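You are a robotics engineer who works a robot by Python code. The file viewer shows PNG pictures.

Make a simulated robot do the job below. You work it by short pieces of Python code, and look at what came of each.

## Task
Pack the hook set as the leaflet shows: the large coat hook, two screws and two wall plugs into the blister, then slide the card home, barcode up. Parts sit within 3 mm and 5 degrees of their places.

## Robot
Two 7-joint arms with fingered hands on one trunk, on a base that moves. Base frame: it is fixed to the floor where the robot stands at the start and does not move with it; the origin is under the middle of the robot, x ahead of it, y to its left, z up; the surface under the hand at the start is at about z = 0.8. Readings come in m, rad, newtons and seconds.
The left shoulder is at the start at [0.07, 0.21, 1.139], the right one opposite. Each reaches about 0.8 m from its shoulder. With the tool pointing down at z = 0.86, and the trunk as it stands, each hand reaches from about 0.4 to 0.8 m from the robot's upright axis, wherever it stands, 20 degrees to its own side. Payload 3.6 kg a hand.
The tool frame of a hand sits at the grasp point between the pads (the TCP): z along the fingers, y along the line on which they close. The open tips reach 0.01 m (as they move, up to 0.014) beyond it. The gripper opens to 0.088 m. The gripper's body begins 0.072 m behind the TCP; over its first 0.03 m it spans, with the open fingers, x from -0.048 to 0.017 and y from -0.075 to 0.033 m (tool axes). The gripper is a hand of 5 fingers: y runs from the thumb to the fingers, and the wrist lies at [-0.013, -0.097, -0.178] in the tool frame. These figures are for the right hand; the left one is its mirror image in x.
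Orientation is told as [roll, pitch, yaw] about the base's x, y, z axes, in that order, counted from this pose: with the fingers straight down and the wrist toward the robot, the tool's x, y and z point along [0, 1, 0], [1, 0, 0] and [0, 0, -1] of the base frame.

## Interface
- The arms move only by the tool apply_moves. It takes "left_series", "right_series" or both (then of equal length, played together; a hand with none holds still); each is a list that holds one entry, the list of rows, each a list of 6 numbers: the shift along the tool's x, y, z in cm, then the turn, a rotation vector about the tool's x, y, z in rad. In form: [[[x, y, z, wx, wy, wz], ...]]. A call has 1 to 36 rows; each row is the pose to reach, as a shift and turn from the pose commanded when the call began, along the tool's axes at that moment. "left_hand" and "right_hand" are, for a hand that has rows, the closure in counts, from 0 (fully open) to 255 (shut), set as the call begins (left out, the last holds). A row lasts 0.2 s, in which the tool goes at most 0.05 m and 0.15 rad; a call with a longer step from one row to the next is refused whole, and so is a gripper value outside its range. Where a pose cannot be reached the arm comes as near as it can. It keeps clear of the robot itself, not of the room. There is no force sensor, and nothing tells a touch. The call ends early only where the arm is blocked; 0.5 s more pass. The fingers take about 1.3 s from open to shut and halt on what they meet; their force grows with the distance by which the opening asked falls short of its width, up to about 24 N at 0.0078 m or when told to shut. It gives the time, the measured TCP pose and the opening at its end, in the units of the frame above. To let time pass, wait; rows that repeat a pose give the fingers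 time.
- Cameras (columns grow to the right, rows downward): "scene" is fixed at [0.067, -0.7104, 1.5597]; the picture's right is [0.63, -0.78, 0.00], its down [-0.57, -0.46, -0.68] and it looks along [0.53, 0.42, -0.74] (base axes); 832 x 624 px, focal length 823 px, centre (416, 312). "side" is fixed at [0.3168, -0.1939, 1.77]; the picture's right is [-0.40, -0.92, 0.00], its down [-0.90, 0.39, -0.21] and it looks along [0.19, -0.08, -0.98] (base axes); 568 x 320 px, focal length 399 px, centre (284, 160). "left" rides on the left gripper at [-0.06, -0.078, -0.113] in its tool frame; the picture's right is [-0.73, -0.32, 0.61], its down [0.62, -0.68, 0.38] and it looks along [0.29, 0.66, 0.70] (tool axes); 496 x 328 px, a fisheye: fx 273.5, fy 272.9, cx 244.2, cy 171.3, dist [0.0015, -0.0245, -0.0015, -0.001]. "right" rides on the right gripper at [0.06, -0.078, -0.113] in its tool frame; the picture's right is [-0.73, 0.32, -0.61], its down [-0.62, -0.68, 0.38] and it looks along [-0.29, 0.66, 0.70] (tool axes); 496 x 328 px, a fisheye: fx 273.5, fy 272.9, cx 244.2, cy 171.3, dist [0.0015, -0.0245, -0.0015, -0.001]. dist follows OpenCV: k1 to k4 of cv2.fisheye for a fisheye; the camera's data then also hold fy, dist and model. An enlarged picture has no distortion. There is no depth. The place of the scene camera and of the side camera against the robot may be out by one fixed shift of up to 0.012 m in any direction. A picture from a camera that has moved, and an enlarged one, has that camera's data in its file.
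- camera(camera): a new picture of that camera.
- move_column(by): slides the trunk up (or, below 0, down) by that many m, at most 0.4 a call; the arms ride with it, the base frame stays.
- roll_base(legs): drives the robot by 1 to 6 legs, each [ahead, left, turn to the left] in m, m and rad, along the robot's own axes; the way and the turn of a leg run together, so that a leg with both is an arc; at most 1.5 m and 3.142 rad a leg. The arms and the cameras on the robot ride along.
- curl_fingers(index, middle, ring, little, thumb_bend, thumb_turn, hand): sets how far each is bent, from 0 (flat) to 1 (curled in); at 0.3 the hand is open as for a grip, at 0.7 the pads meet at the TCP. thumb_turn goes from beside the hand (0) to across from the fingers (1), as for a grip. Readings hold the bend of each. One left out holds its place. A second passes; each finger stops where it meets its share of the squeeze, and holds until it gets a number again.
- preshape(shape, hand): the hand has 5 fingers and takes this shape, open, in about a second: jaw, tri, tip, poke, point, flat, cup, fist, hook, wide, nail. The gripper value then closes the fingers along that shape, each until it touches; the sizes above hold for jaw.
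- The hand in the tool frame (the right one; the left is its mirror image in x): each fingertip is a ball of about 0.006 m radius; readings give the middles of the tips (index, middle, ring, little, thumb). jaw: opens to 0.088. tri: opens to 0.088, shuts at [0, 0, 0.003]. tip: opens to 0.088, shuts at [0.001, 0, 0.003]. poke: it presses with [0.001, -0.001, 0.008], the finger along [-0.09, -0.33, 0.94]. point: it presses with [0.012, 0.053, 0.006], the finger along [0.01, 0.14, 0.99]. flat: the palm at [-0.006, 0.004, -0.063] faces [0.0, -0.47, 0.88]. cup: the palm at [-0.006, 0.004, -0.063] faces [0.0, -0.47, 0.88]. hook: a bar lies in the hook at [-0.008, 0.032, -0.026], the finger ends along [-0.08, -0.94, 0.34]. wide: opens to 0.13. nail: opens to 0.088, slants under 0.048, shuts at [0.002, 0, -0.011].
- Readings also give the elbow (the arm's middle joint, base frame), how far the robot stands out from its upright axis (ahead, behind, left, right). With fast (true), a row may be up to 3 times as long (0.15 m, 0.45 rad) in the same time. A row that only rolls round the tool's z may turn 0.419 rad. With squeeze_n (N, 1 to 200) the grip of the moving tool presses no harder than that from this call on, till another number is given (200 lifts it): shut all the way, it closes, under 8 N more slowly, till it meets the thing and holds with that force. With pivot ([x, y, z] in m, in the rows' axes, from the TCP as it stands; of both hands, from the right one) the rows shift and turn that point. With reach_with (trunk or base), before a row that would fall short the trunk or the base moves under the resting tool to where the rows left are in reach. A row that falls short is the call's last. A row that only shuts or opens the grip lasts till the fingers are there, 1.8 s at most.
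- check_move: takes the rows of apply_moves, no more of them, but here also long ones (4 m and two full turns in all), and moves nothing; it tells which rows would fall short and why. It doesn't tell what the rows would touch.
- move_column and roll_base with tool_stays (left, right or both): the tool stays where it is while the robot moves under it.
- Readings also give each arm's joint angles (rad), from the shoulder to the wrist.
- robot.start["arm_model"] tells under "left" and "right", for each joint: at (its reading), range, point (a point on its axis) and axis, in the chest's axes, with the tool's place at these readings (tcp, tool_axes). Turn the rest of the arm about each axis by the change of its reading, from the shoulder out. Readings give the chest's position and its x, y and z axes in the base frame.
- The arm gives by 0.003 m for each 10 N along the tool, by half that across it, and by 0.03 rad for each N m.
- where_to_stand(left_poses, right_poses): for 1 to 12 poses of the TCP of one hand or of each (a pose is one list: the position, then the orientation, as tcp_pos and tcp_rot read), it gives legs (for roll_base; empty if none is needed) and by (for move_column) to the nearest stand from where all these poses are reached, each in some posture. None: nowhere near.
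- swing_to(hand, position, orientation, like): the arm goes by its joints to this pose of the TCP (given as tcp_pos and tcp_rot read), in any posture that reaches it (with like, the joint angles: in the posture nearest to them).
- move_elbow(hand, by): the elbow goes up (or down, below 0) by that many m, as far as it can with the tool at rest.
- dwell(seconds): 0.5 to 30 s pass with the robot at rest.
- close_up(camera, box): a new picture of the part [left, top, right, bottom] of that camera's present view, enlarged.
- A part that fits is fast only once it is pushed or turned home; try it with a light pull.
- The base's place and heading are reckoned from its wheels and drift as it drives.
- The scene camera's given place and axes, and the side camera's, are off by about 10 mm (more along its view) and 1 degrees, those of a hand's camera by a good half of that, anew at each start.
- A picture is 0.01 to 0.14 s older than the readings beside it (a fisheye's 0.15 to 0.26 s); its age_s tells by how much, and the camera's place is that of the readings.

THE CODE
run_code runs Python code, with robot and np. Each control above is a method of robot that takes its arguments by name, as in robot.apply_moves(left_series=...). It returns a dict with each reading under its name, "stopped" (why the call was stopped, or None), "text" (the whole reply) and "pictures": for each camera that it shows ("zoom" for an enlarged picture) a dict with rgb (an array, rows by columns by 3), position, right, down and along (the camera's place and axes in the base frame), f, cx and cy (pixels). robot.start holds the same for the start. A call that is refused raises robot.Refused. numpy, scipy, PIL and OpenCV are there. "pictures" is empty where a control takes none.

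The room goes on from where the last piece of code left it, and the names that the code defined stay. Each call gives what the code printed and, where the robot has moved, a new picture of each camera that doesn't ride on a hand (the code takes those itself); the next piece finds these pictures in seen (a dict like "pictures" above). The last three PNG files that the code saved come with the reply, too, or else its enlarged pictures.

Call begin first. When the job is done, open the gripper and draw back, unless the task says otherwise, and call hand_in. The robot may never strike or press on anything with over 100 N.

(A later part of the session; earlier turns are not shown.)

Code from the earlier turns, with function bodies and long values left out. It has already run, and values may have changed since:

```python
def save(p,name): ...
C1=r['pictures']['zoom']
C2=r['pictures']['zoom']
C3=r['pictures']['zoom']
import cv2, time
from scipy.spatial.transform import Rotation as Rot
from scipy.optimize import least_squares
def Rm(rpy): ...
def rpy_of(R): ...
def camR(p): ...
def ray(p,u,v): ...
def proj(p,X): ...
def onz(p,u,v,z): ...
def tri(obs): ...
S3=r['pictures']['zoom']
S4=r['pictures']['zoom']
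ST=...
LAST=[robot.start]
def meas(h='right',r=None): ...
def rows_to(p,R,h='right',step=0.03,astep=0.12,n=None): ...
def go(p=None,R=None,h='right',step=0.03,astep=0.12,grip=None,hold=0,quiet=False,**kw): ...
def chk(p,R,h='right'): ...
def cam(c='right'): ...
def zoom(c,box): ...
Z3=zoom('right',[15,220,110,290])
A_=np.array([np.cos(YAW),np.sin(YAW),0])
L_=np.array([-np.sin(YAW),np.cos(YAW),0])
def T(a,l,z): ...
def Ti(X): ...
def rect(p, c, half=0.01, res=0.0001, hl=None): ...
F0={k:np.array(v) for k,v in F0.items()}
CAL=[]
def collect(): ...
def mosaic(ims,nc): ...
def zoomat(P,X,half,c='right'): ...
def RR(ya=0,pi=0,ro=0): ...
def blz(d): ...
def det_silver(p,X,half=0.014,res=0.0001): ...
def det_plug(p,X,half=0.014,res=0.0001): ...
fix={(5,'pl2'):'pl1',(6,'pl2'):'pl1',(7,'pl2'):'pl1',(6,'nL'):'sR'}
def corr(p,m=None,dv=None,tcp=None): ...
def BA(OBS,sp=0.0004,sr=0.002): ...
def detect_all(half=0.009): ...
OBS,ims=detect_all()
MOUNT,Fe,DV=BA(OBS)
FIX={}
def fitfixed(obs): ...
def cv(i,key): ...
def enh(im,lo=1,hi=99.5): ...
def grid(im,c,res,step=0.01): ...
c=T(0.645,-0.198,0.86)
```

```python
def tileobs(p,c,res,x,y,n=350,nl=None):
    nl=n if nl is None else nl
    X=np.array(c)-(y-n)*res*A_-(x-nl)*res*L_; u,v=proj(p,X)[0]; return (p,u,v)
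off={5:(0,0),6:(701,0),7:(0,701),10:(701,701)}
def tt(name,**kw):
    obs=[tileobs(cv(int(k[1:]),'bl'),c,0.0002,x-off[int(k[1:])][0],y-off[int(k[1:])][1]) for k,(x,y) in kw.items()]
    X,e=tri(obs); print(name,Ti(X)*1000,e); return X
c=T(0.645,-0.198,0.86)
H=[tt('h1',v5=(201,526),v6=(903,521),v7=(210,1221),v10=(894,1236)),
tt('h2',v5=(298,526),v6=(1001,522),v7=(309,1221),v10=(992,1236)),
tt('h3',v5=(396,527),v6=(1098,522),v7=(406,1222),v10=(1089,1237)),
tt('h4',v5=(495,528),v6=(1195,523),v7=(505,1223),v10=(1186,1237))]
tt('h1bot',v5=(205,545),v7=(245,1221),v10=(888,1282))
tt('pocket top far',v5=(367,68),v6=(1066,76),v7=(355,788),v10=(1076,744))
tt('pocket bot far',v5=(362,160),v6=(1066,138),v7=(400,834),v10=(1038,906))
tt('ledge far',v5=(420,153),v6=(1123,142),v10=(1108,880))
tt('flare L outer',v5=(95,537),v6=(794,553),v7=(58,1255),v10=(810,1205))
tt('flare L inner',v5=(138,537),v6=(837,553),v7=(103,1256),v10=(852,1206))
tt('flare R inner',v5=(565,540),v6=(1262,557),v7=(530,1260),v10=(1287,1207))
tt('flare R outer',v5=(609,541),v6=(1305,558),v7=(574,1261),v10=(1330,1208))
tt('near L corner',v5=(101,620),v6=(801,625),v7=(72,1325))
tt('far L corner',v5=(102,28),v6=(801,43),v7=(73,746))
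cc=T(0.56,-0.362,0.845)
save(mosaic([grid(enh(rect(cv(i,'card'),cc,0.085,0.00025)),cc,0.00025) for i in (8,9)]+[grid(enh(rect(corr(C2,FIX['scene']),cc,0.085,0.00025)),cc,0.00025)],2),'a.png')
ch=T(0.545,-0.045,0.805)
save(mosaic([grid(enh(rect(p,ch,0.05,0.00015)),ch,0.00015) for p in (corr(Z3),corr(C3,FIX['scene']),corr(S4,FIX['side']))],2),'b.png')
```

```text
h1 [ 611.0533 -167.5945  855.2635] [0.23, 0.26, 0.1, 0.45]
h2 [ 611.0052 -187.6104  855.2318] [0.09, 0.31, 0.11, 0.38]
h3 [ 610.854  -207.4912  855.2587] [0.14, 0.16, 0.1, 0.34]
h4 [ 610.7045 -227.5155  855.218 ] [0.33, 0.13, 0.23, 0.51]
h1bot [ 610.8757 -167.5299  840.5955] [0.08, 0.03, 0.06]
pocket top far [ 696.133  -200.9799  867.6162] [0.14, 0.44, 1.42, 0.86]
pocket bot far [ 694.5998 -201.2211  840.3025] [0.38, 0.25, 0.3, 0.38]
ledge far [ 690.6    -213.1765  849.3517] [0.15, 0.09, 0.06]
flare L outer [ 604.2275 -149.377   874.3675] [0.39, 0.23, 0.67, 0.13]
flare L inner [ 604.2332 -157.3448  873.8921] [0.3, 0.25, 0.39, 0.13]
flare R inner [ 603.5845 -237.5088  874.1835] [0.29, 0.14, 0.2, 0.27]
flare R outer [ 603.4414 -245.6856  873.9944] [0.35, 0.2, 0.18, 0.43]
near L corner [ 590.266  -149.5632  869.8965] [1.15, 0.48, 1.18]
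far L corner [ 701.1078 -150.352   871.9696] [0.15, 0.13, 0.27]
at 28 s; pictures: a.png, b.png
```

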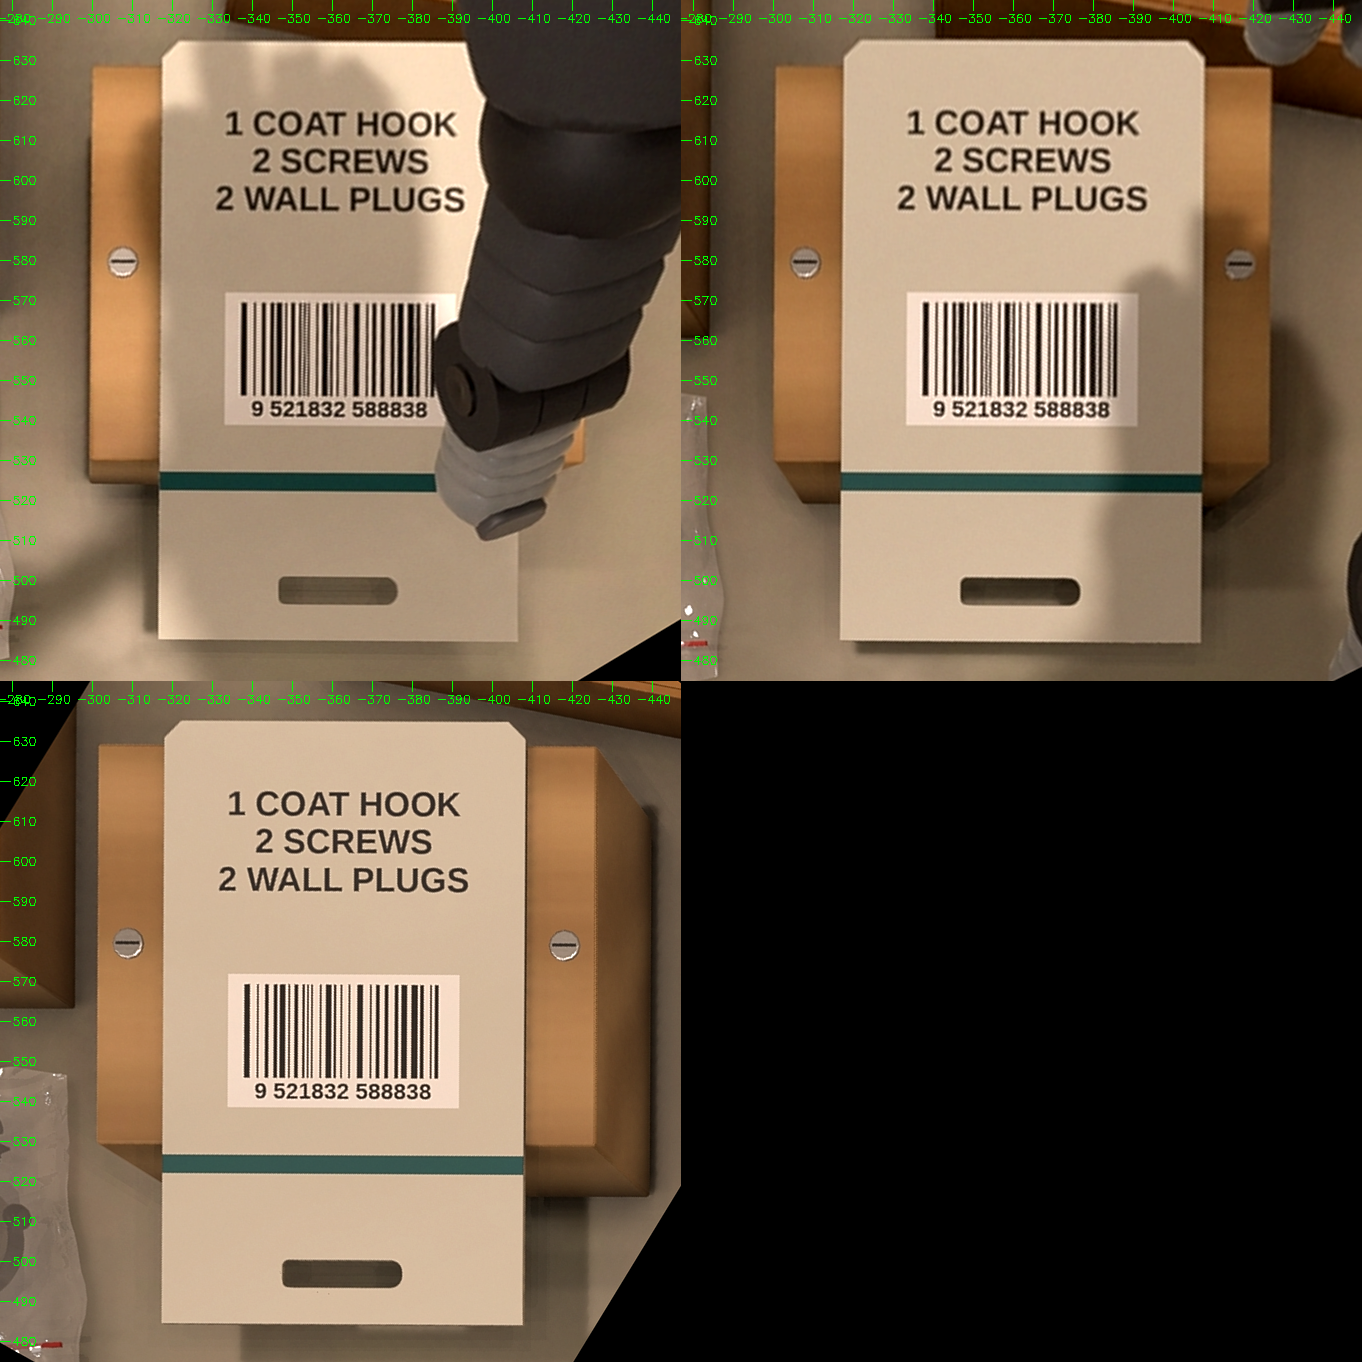

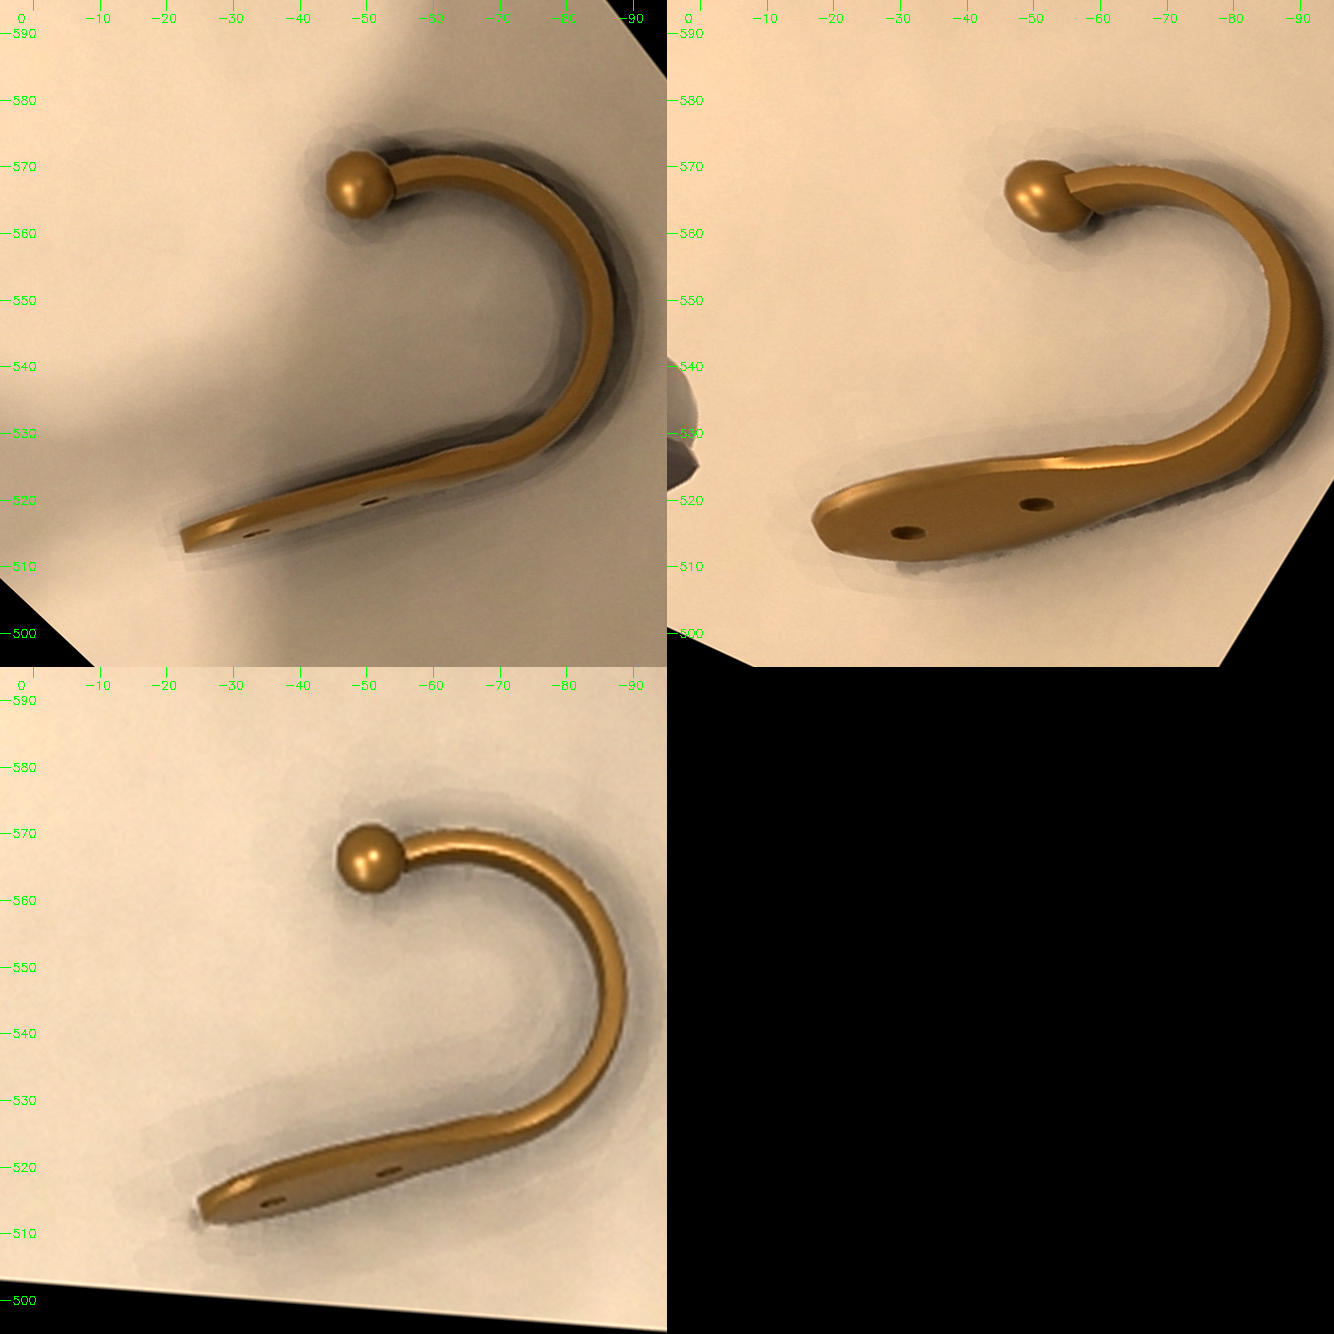

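```python
HK=[]
def snap(X,half=55):
    robot.dwell(seconds=0.5); P=cam(); return corr(zoomat(corr(P),X,half))
go(T(0.55,-0.2,0.95),RR(0,0))
go(T(0.54,-0.10,0.90),RR(0,0.2)); HK.append(snap(ch,70))
go(T(0.47,-0.08,0.88),RR(0,-0.1)); HK.append(snap(ch,70))
go(T(0.52,-0.02,0.89),RR(-0.7,0.0)); HK.append(snap(ch,70))
go(T(0.50,-0.06,0.92),RR(0,0))
ims=[]
for sh in ['tri','tip','nail']:
    r=robot.preshape(shape=sh,hand='right'); print(sh,r['right_bend'],r['right_fingertips'],r['right_finger_gap'])
    for g in (180,255):
        r=go(grip=g,hold=5,quiet=True); print(g,r['right_bend'],r['right_fingertips'],r['right_finger_gap'])
    ims.append(zoom('right',[130,100,330,300])['rgb']); ims.append(cv2.resize(zoomat(corr(seen['scene'],FIX['scene']),meas()[0]+[0,0,0.02],70,'scene')['rgb'],(661,496)))
save(mosaic([enh(h['rgb']) for h in HK],3),'a.png'); save(mosaic(ims,2),'b.png')
```

```text
at [ 0.4498 -0.3743  0.95  ] rpy [-0.002 -0.003 -0.348] err mm [-0.1522 -0.0767  0.    ] gap 0.0875 t 29.2
at [ 0.4719 -0.2767  0.9006] rpy [ 0.     0.199 -0.345] err mm [-2.4611  0.0338  0.6   ] gap 0.0875 t 30.5
at [ 0.4163 -0.2339  0.8799] rpy [-0.001 -0.105 -0.35 ] err mm [ 1.0503  0.3385 -0.1   ] gap 0.0876 t 32.2
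at [ 0.4646 -0.2047  0.8887] rpy [ 0.009 -0.019 -0.868] err mm [-17.9953 -10.0162  -1.3   ] gap 0.0876 t 34.4
at [ 0.4372 -0.24    0.9167] rpy [-0.001 -0.026 -0.166] err mm [-13.0459 -14.4371  -3.3   ] gap 0.0876 t 36.7
tri [0.31, 0.3, 0.91, 0.92, 0.3, 0.97] [[0.0071, 0.0486, 0.0022], [-0.0071, 0.0504, 0.0032], [-0.0207, -0.0057, -0.0411], [-0.031, -0.0075, -0.0466], [-0.0002, -0.0497, 0.0003]] 0.0863
180 [0.58, 0.58, 0.95, 0.96, 0.59, 1.0] [[0.0072, 0.0198, 0.0041], [-0.0069, 0.019, 0.0032], [-0.0207, -0.0056, -0.0471], [-0.0297, -0.0066, -0.0515], [-0.0003, -0.0189, 0.0032]] 0.0241
255 [0.71, 0.72, 1.0, 1.0, 0.7, 1.0] [[0.0076, -0.0002, 0.0036], [-0.0081, 0.0008, 0.0024], [-0.0206, -0.0051, -0.0539], [-0.0314, -0.0049, -0.0591], [0.0006, 0.003, 0.0004]] 0.0
tip [0.34, 0.91, 0.96, 0.98, 0.32, 0.99] [[0.0018, 0.0446, 0.0038], [-0.0085, -0.0045, -0.036], [-0.0212, -0.0053, -0.048], [-0.0309, -0.0063, -0.0541], [-0.0017, -0.0435, 0.003]] 0.0798
180 [0.58, 0.93, 0.95, 0.96, 0.59, 1.0] [[0.0, 0.0187, 0.0027], [-0.0062, -0.0024, -0.0393], [-0.0208, -0.0053, -0.0459], [-0.0313, -0.0069, -0.0519], [0.0, -0.0193, 0.0031]] 0.0257
255 [0.73, 0.95, 0.97, 0.98, 0.7, 1.0] [[0.0027, -0.0061, -0.0004], [-0.0071, -0.0022, -0.0418], [-0.0215, -0.006, -0.0501], [-0.0303, -0.0062, -0.0534], [-0.0064, 0.0022, 0.0004]] 0.0
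nail [0.31, 0.93, 0.95, 0.96, 0.34, 0.98] [[-0.0006, 0.048, 0.002], [-0.0071, -0.0031, -0.0405], [-0.0211, -0.0062, -0.0469], [-0.0308, -0.0065, -0.0528], [0.0005, -0.048, 0.0026]] 0.0817
180 [0.7, 0.93, 0.95, 0.96, 0.5, 1.0] [[0.0005, 0.0186, -0.0108], [-0.0065, -0.0029, -0.0392], [-0.0206, -0.0057, -0.0456], [-0.0303, -0.0071, -0.0518], [0.0012, -0.0194, -0.011]] 0.0257
255 [0.77, 1.0, 1.0, 1.0, 0.54, 1.0] [[0.0039, 0.0018, -0.0115], [-0.0075, -0.0034, -0.0481], [-0.0211, -0.0057, -0.0529], [-0.0293, -0.0063, -0.0579], [0.0018, -0.0053, -0.012]] 0.0002
at 56 s; pictures: scene, side, a.png, b.png
```

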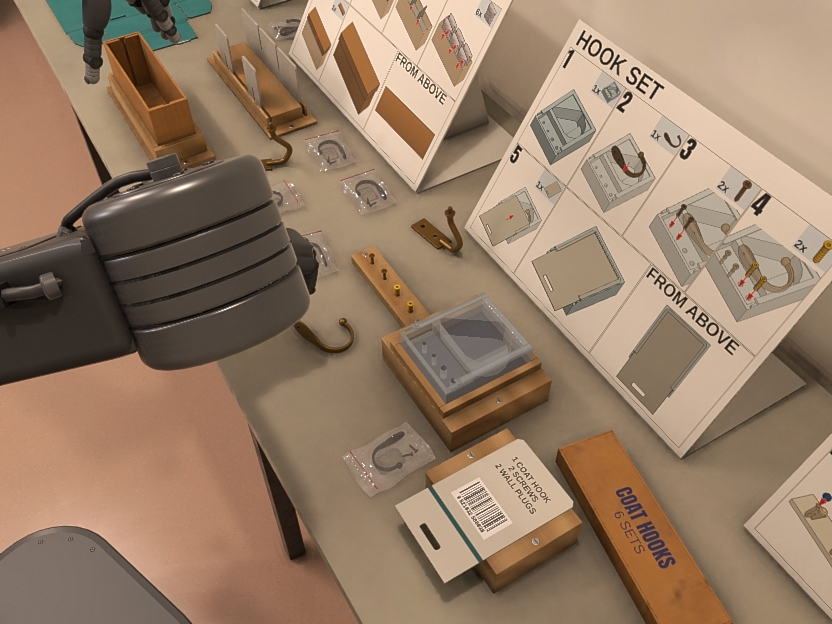

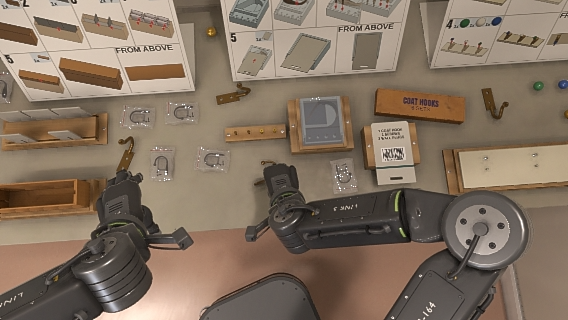

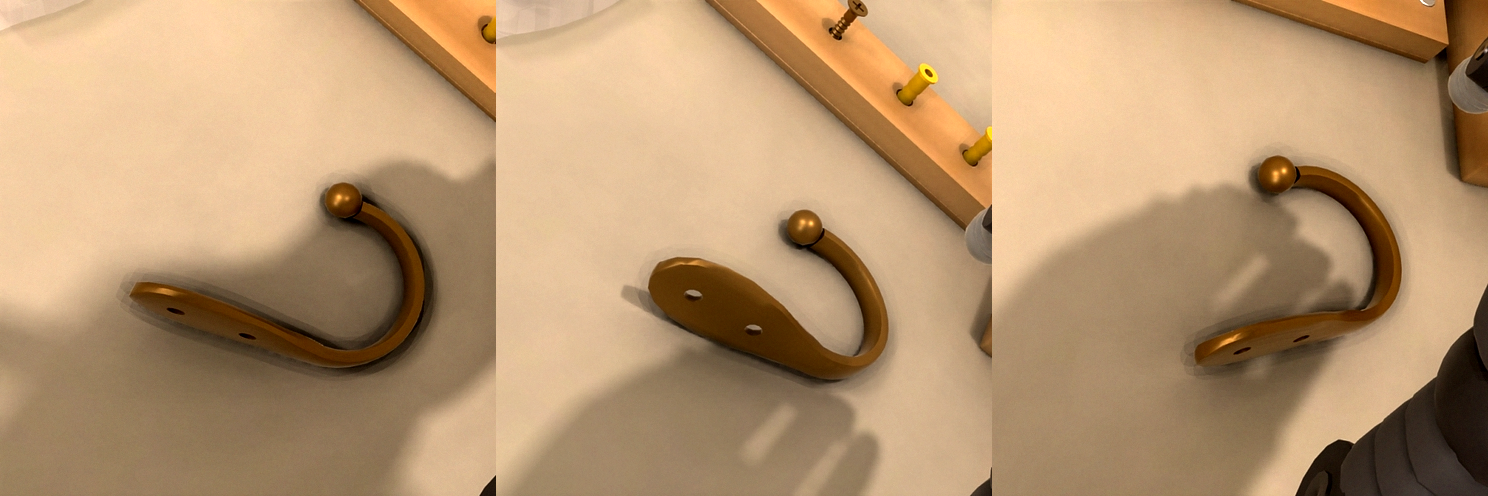

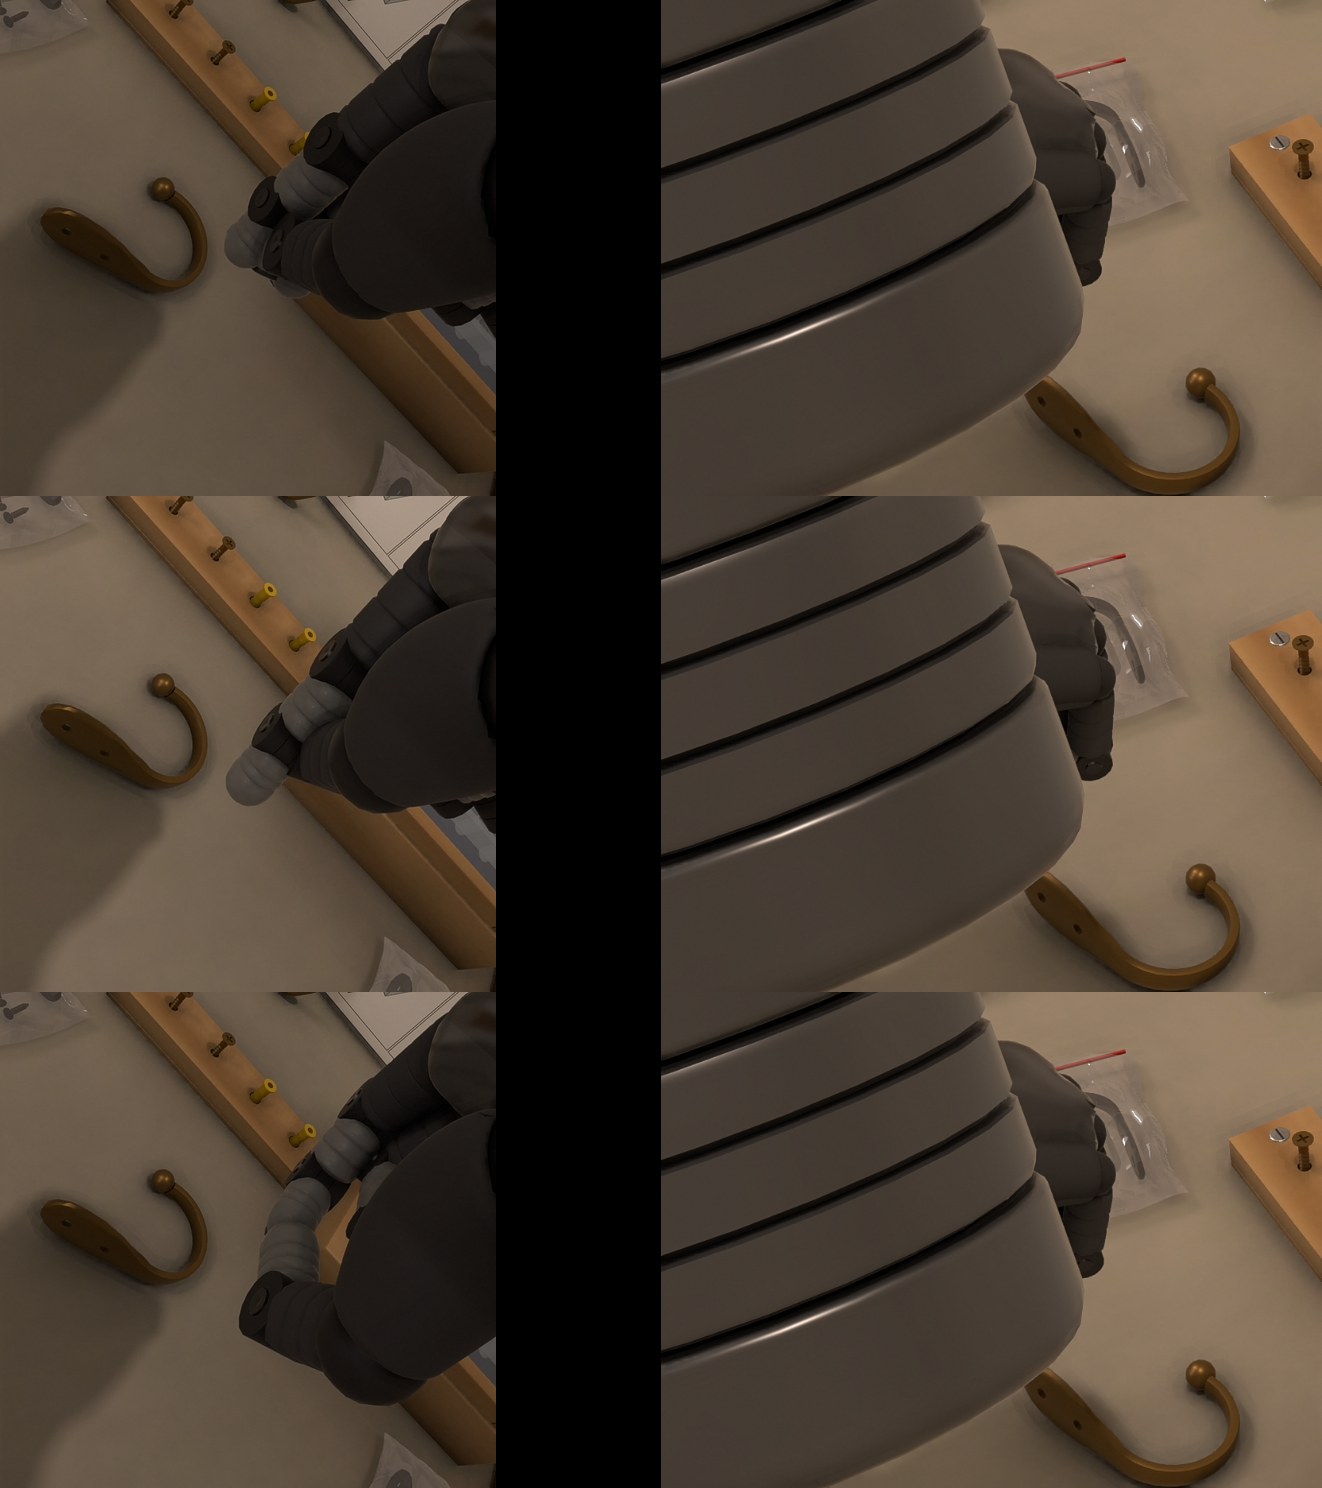

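```python
def sync(h='right'):
    ST[h]['p'],ST[h]['R']=meas(h)
sync()
_go=go
def go(p=None,R=None,h='right',**kw):
    r=_go(p,R,h,**kw)
    pm,Rr=meas(h,r); e=np.linalg.norm(pm-ST[h]['p']); ea=np.linalg.norm(Rot.from_matrix(Rr.T@ST[h]['R']).as_rotvec())
    if e>0.006 or ea>0.03:
        print('!! off target',e,ea); print(r['text'][:400]); sync(h)
    return r
r=robot.preshape(shape='tri',hand='right')
ball,e=tri([(HK[0],343,200),(HK[1],804-496,227),(HK[2],1276-992,174)]); print('ball',Ti(ball)*1000,e)
ho1,e=tri([(HK[0],175,311),(HK[1],693-496,294),(HK[2],1242-992,351)]); print('h1',Ti(ho1)*1000,e)
ho2,e=tri([(HK[0],247,336),(HK[1],753-496,330),(HK[2],1301-992,339)]); print('h2',Ti(ho2)*1000,e)
ex=(ho2-ho1)/np.linalg.norm(ho2-ho1); ey=ball-ho1; ey-=ex*(ey@ex); ey/=np.linalg.norm(ey); ez=np.cross(ex,ey)
print(Ti(ex),Ti(ey),Ti(ez),'ball in hook frame',(ball-ho1)@np.stack([ex,ey,ez],1)*1000)
def rectp(p,o,e1,e2,r1,r2,res):
    s=np.arange(r1[0],r1[1],res); t=np.arange(r2[1],r2[0],-res)
    X=o+s[None,:,None]*e1+t[:,None,None]*e2
    uv=proj(p,X.reshape(-1,3)).reshape(X.shape[:2]+(2,)).astype(np.float32)
    im=enh(cv2.remap(p['rgb'],uv[...,0],uv[...,1],cv2.INTER_CUBIC)); im=np.ascontiguousarray(im)
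    for a in np.arange(np.ceil(r1[0]/0.005),r1[1]/0.005)*0.005:
        x=int(round((a-r1[0])/res)); cv2.line(im,(x,0),(x,8),(0,255,0),1)
        if round(a*1000)%10==0: cv2.putText(im,f'{a*1000:.0f}',(x-12,20),0,0.4,(0,255,0),1)
    for a in np.arange(np.ceil(r2[0]/0.005),r2[1]/0.005)*0.005:
        y=int(round((r2[1]-a)/res)); cv2.line(im,(0,y),(8,y),(0,255,0),1)
        if round(a*1000)%10==0: cv2.putText(im,f'{a*1000:.0f}',(10,y+4),0,0.4,(0,255,0),1)
    return im
save(mosaic([rectp(HK[0],ho1,ex,ey,(-0.02,0.07),(-0.01,0.06),0.00015),rectp(HK[1],ho1,ex,ez,(-0.02,0.07),(-0.02,0.03),0.00015),rectp(HK[2],ho1,ex,ey,(-0.02,0.07),(-0.01,0.06),0.00015)],2),'a.png')
save(mosaic([rectp(cv(6,'bl_p'),T(0,0,z),-L_,A_,(0.15,0.245),(0.625,0.705),0.00015) for z in (0.8403,0.8493,0.868)]+[rectp(cv(7,'bl_p'),T(0,0,0.8403),-L_,A_,(0.15,0.245),(0.625,0.705),0.00015)],2),'b.png')
```

```text
ball [565.5092 -49.9052 803.8601] [0.59, 0.2, 0.62]
h1 [512.7882 -35.5419 813.1008] [0.65, 0.23, 0.7]
h2 [517.7436 -52.8192 810.1033] [0.7, 0.18, 0.71]
[ 0.2719 -0.9481 -0.1645] [ 0.9526  0.2895 -0.0936] [ 0.1363 -0.1313  0.9819] ball in hook frame [29.4757 46.9295  0.    ]
at 57 s; pictures: scene, side, a.png, b.png
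```

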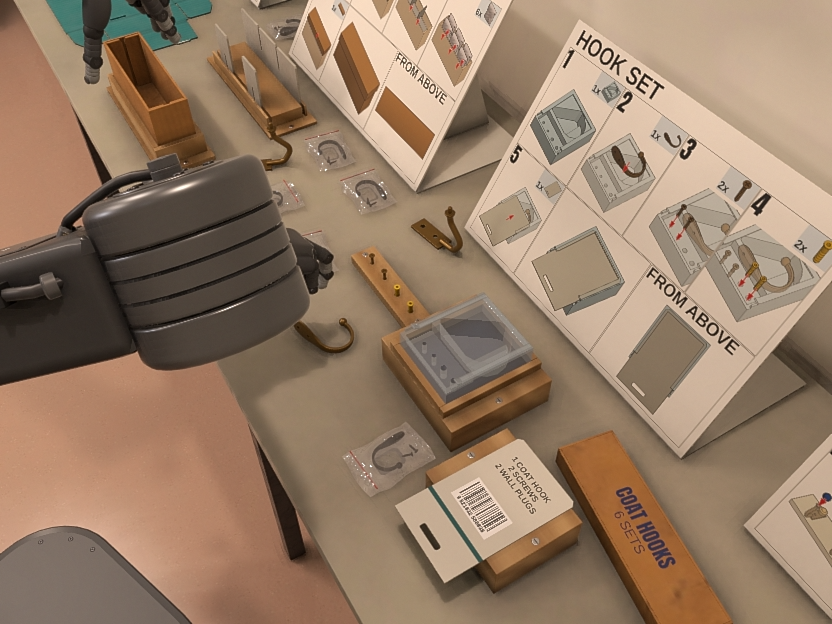

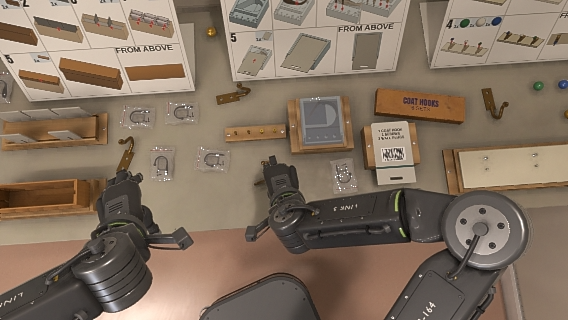

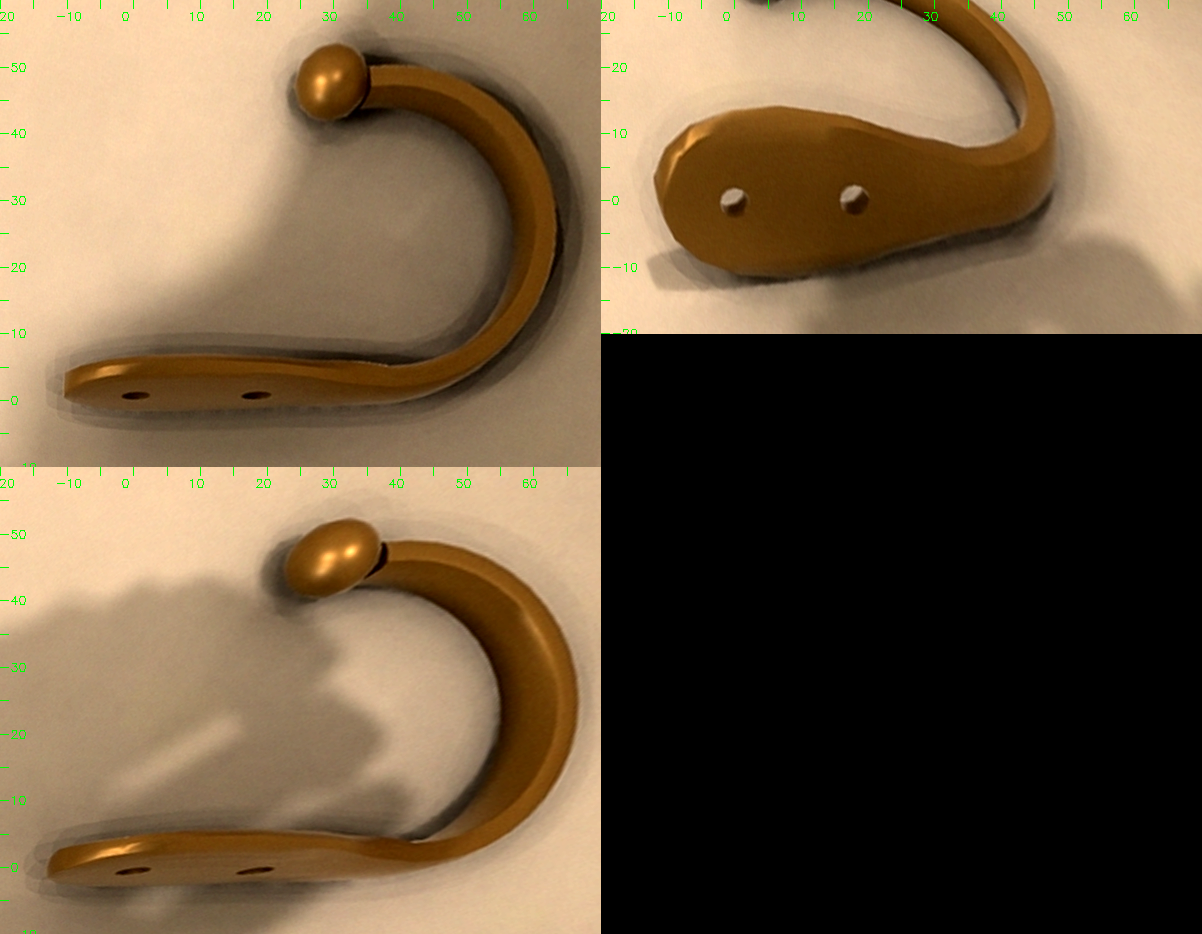

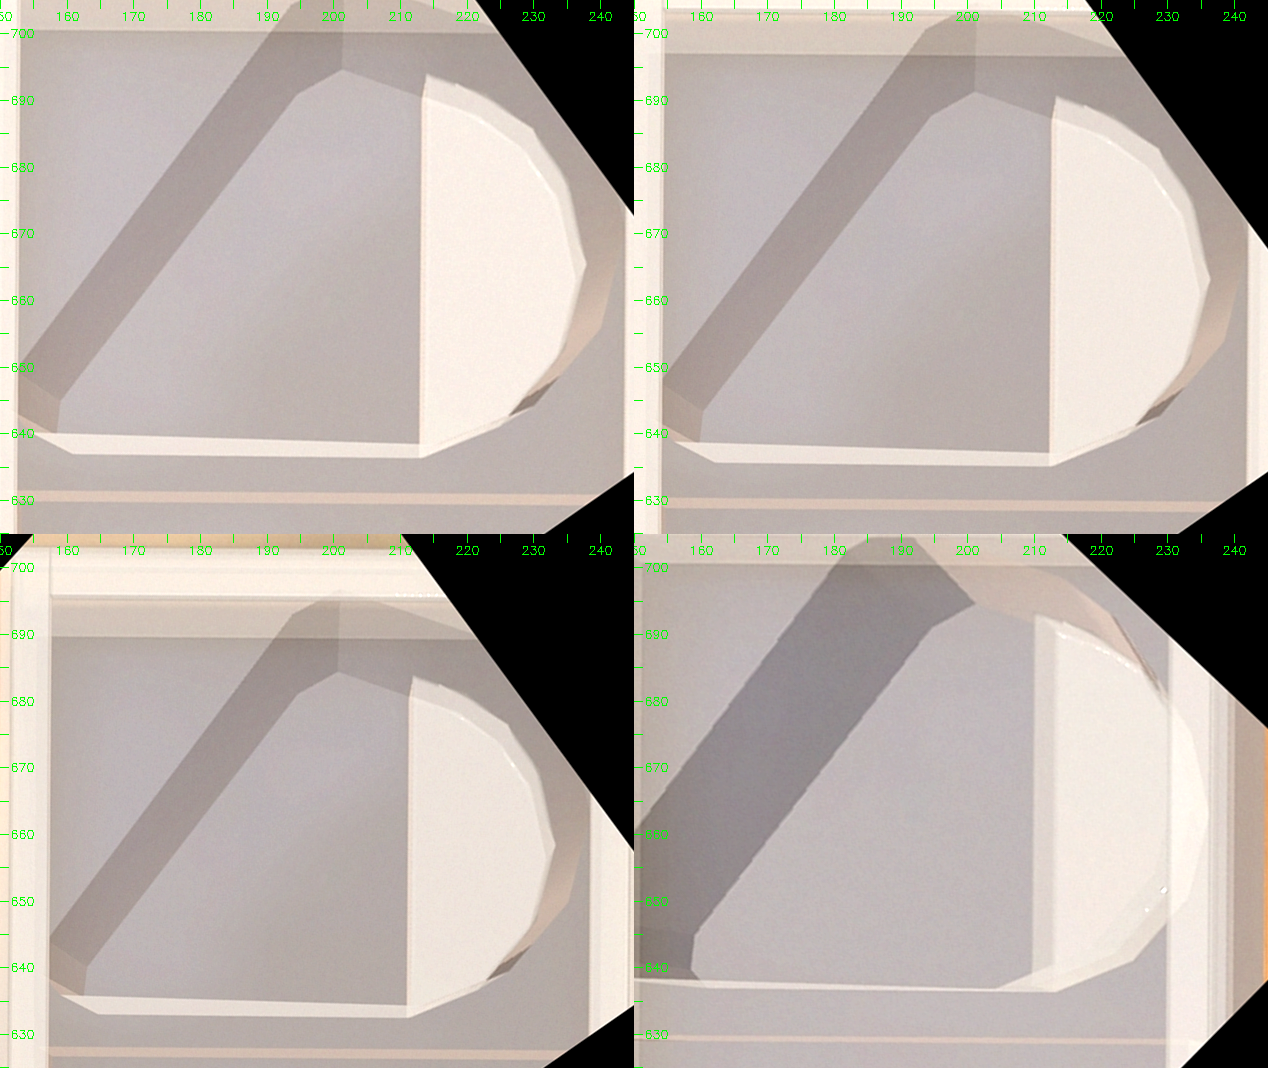

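```python
Hf=np.stack([ex,ey,ez],1)
Rg=np.stack([-ex,ey,-ez],1); pg=ho1+Hf@np.array([0.010,0.00185,0.008])
print(Ti(pg),rpy_of(Rg))
r=robot.dwell(seconds=0.5); LAST[0]=r; print(r['text']); sync()
print(chk(pg+ez*0.05,Rg)); print(chk(pg,Rg))
def draw_sphere(im,p,X,rad,col=(0,255,0)):
    d=X-p['position']; D=np.linalg.norm(d); d/=D
    e1=np.cross(d,[0.3,0.5,0.8]); e1/=np.linalg.norm(e1); e2=np.cross(d,e1)
    t=np.linspace(0,2*np.pi,48); pts=X+rad*(np.cos(t)[:,None]*e1+np.sin(t)[:,None]*e2)
    cv2.polylines(im,[np.round(proj(p,pts)*8).astype(np.int32)],True,col,1,cv2.LINE_AA,3)
def tips(r=None,h='right'):
    r=r or LAST[0]; p,R=meas(h,r); return p+np.array(r[h+'_fingertips'])@R.T
ims=[]
for g in (150,200):
    r=go(grip=g,hold=5,quiet=True,squeeze_n=8); print(r['right_fingertips'],r['right_finger_gap'])
    z=snap(meas()[0],55); im=np.ascontiguousarray(enh(z['rgb']))
    for i in (0,1,4): draw_sphere(im,z,tips()[i],0.006)
    ims.append(im)
save(mosaic(ims,2),'a.png')
```

```text
[ 0.5184 -0.0455  0.8191] [ 0.166   0.0937 -0.05  ]
clock: 57.1
left_tcp_pos: [0.4667, -0.0272, 1.1132]
left_tcp_rot: [0.002, 0.002, 0.002]
left_finger_gap: 0.0876
left_shape: jaw
left_bend: [0.3, 0.3, 0.3, 0.3, 0.3, 0.97]
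left_fingertips: [[-0.0055, 0.0492, 0.0019], [0.0093, 0.0496, 0.0023], [0.023, 0.0505, -0.0011], [0.0368, 0.0482, -0.0163], [-0.0002, -0.0503, 0.0013]]
left_joint angles: [2.19, 0.297, -1.747, 1.881, 1.491, -1.405, 1.593]
left_elbow: [0.3157, 0.2727, 1.3191]
right_tcp_pos: [0.4371, -0.2403, 0.9167]
right_tcp_rot: [-0.004, -0.025, -0.167]
right_finger_gap: 0.0877
right_shape: tri
right_bend: [0.3, 0.3, 0.95, 0.96, 0.33, 0.98]
right_fingertips: [[0.007, 0.0485, 0.0035], [-0.0065, 0.0497, 0.0041], [-0.0211, -0.0055, -0.0472], [-0.031, -0.007, -0.0518], [0.0005, -0.0501, 0.001]]
right_joint angles: [-0.794, 2.224, 0.438, 2.405, 0.726, -0.995, 1.885]
right_elbow: [0.2263, -0.4471, 1.265]
trunk travel left (down, up): [-0.683, 0.257]
robot x, y, heading: [0.0003, -0.0016, -0.004]
stands out: [0.531, 0.267, 0.328, 0.523]
chest position: [0.0028, -0.0007, 1.1479]
chest axes: [[1.0, 0.0, -0.0026], [0.0, 1.0, 0.001], [0.0026, -0.001, 1.0]]
every row is in reach
right fingertips at the last pose, as now bent (base frame): [[0.527, -0.223, 0.863], [0.527, -0.236, 0.859], [0.474, -0.256, 0.913], [0.473, -0.267, 0.916], [0.428, -0.225, 0.873]]
every row is in reach
right fingertips at the last pose, as now bent (base frame): [[0.522, -0.214, 0.814], [0.522, -0.228, 0.81], [0.47, -0.247, 0.863], [0.469, -0.258, 0.867], [0.424, -0.216, 0.824]]
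[[0.0071, 0.0242, 0.0033], [-0.0083, 0.0234, 0.0032], [-0.0211, -0.0055, -0.0472], [-0.0305, -0.0073, -0.0527], [0.0001, -0.0245, 0.0035]] 0.0362
[[0.0067, 0.0161, 0.0034], [-0.0071, 0.0153, 0.0032], [-0.0212, -0.0054, -0.0459], [-0.031, -0.0075, -0.0512], [0.0004, -0.0156, 0.0033]] 0.0191
at 63 s; pictures: scene, side, a.png
```

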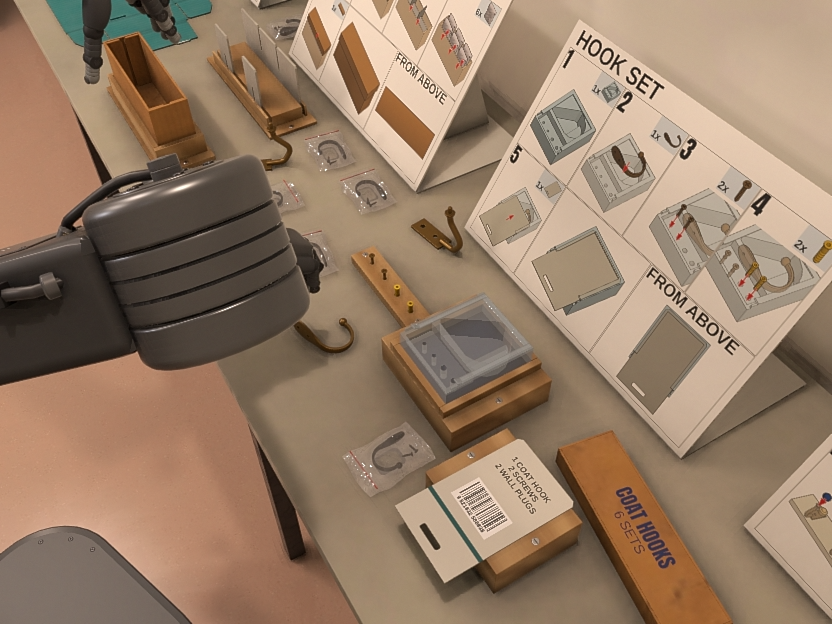

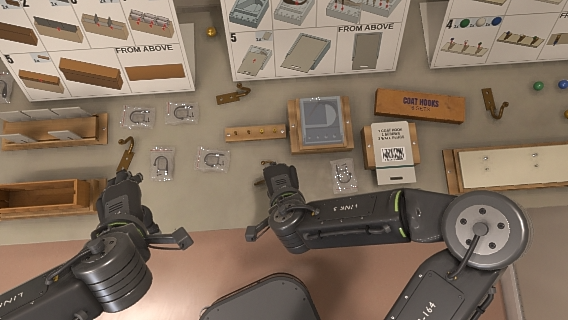

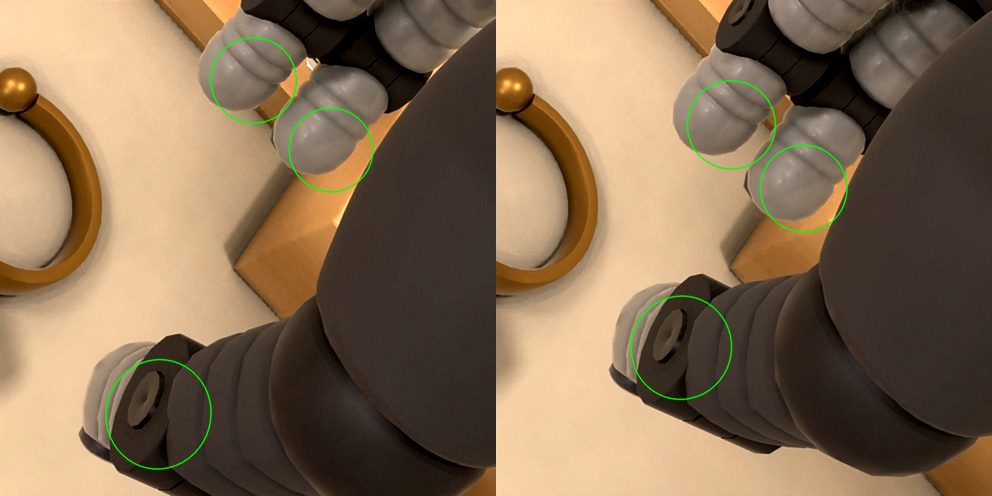

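```python
TIPV=[]
ims=[]
for g in (0,80,150,200,225):
    r=go(grip=g,hold=5,quiet=True,squeeze_n=8); r=robot.dwell(seconds=0.5); LAST[0]=r
    P=cam(); tp=tips()
    print(g,r['right_finger_gap'],[r['right_fingertips'][i] for i in (0,1,4)])
    for i in (0,4):
        z=zoomat(corr(P),tp[i],27); TIPV.append((z,i,tp[i],g))
        im=np.ascontiguousarray(enh(z['rgb'])); draw_sphere(im,corr(z),tp[i],0.006); ims.append(cv2.resize(im,(330,330),interpolation=cv2.INTER_AREA))
save(mosaic(ims[0::2]+ims[1::2],5),'a.png')
go(grip=0,hold=3,quiet=True)
n0=len(CAL)
for a,l,z,ro,pi,ya in [(0.58,-0.12,0.93,0,0,0.0),(0.64,-0.17,0.92,0,0,0.9),(0.68,-0.16,0.93,0,0.1,1.3),(0.66,-0.10,0.92,0,0.35,0.4),(0.62,-0.08,0.90,0,0,0),(0.58,-0.08,0.91,0,-0.3,0.0),(0.62,-0.14,0.93,0.35,0,0.0),(0.62,-0.10,0.93,-0.3,0,0.0),(0.62,-0.08,0.92,0,0.1,-0.7)]:
    R=RR(ya,pi,ro)
    t=chk(T(a,l,z),R)
    if not t.startswith('every'): print('skip',t[:200]); continue
    go(T(a,l,z),R); d=collect(); print(list(d['z']))
```

```text
0 0.0825 [[0.007, 0.0487, 0.0018], [-0.0069, 0.0504, 0.0043], [-0.0002, -0.0499, 0.0015]]
80 0.062 [[0.0075, 0.0361, 0.0038], [-0.0065, 0.0358, 0.0045], [-0.0004, -0.0366, 0.0028]]
150 0.0344 [[0.0078, 0.0246, 0.0041], [-0.0072, 0.0238, 0.003], [0.0002, -0.0247, 0.0033]]
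200 0.0189 [[0.0067, 0.0151, 0.0039], [-0.0071, 0.0163, 0.003], [0.0, -0.0163, 0.0026]]
225 0.0104 [[0.008, 0.0119, 0.0029], [-0.0065, 0.011, 0.0027], [0.0, -0.0119, 0.0025]]
at [ 0.5055 -0.3086  0.9304] rpy [ 0.001  0.004 -0.342] err mm [0.2598 0.4831 0.4   ] gap 0.0825 t 86.2
['scr1', 'scr2', 'pl1', 'pl2', 'sL', 'sR', 'nR', 'nL']
at [ 0.5467 -0.3775  0.92  ] rpy [0.003 0.002 0.555] err mm [ 1.9051 -1.0713  0.    ] gap 0.0825 t 88.9
['scr1', 'scr2', 'pl1', 'pl2', 'sL', 'sR', 'nL']
at [ 0.5872 -0.3812  0.9306] rpy [0.001 0.103 0.956] err mm [ 1.3802 -0.6542  0.6   ] gap 0.0825 t 91.0
['scr1', 'scr2', 'pl1', 'pl2', 'sL', 'sR', 'nL']
at [ 0.5889 -0.3179  0.9215] rpy [0.    0.353 0.052] err mm [ 1.6099 -0.5826  1.5   ] gap 0.0825 t 93.8
['scr1', 'scr2', 'pl1', 'pl2', 'sL', 'sR', 'nL']
at [ 0.5572 -0.2861  0.9011] rpy [-0.003  0.004 -0.346] err mm [ 0.789 -1.132  1.1  ] gap 0.0827 t 96.0
['scr1', 'scr2', 'pl1', 'pl2', 'sL', 'sR', 'nL']
at [ 0.519  -0.2728  0.9119] rpy [-0.005 -0.3   -0.344] err mm [ 0.232  -1.3599  1.9   ] gap 0.0827 t 97.8
['scr1', 'scr2', 'pl1', 'pl2', 'sL', 'sR', 'nR', 'nL']
at [ 0.537  -0.3426  0.9314] rpy [ 0.348  0.006 -0.342] err mm [ 0.8808 -1.1675  1.4   ] gap 0.0827 t 99.8
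['scr1', 'scr2', 'pl1', 'pl2', 'sL', 'sR', 'nR', 'nL']
at [ 0.5516 -0.3037  0.9308] rpy [-0.301  0.001 -0.348] err mm [1.9529 0.0895 0.8   ] gap 0.0827 t 102.2
['scr1', 'scr2', 'pl1', 'pl2', 'sL', 'sR', 'nR', 'nL']
at [ 0.5576 -0.2862  0.9212] rpy [-0.005  0.096 -1.043] err mm [ 1.189 -1.232  1.2  ] gap 0.0827 t 104.6
['scr1', 'scr2', 'pl1', 'pl2', 'sL', 'sR', 'nR', 'nL', 'cL', 'cR']
at 105 s; pictures: scene, side, a.png
```

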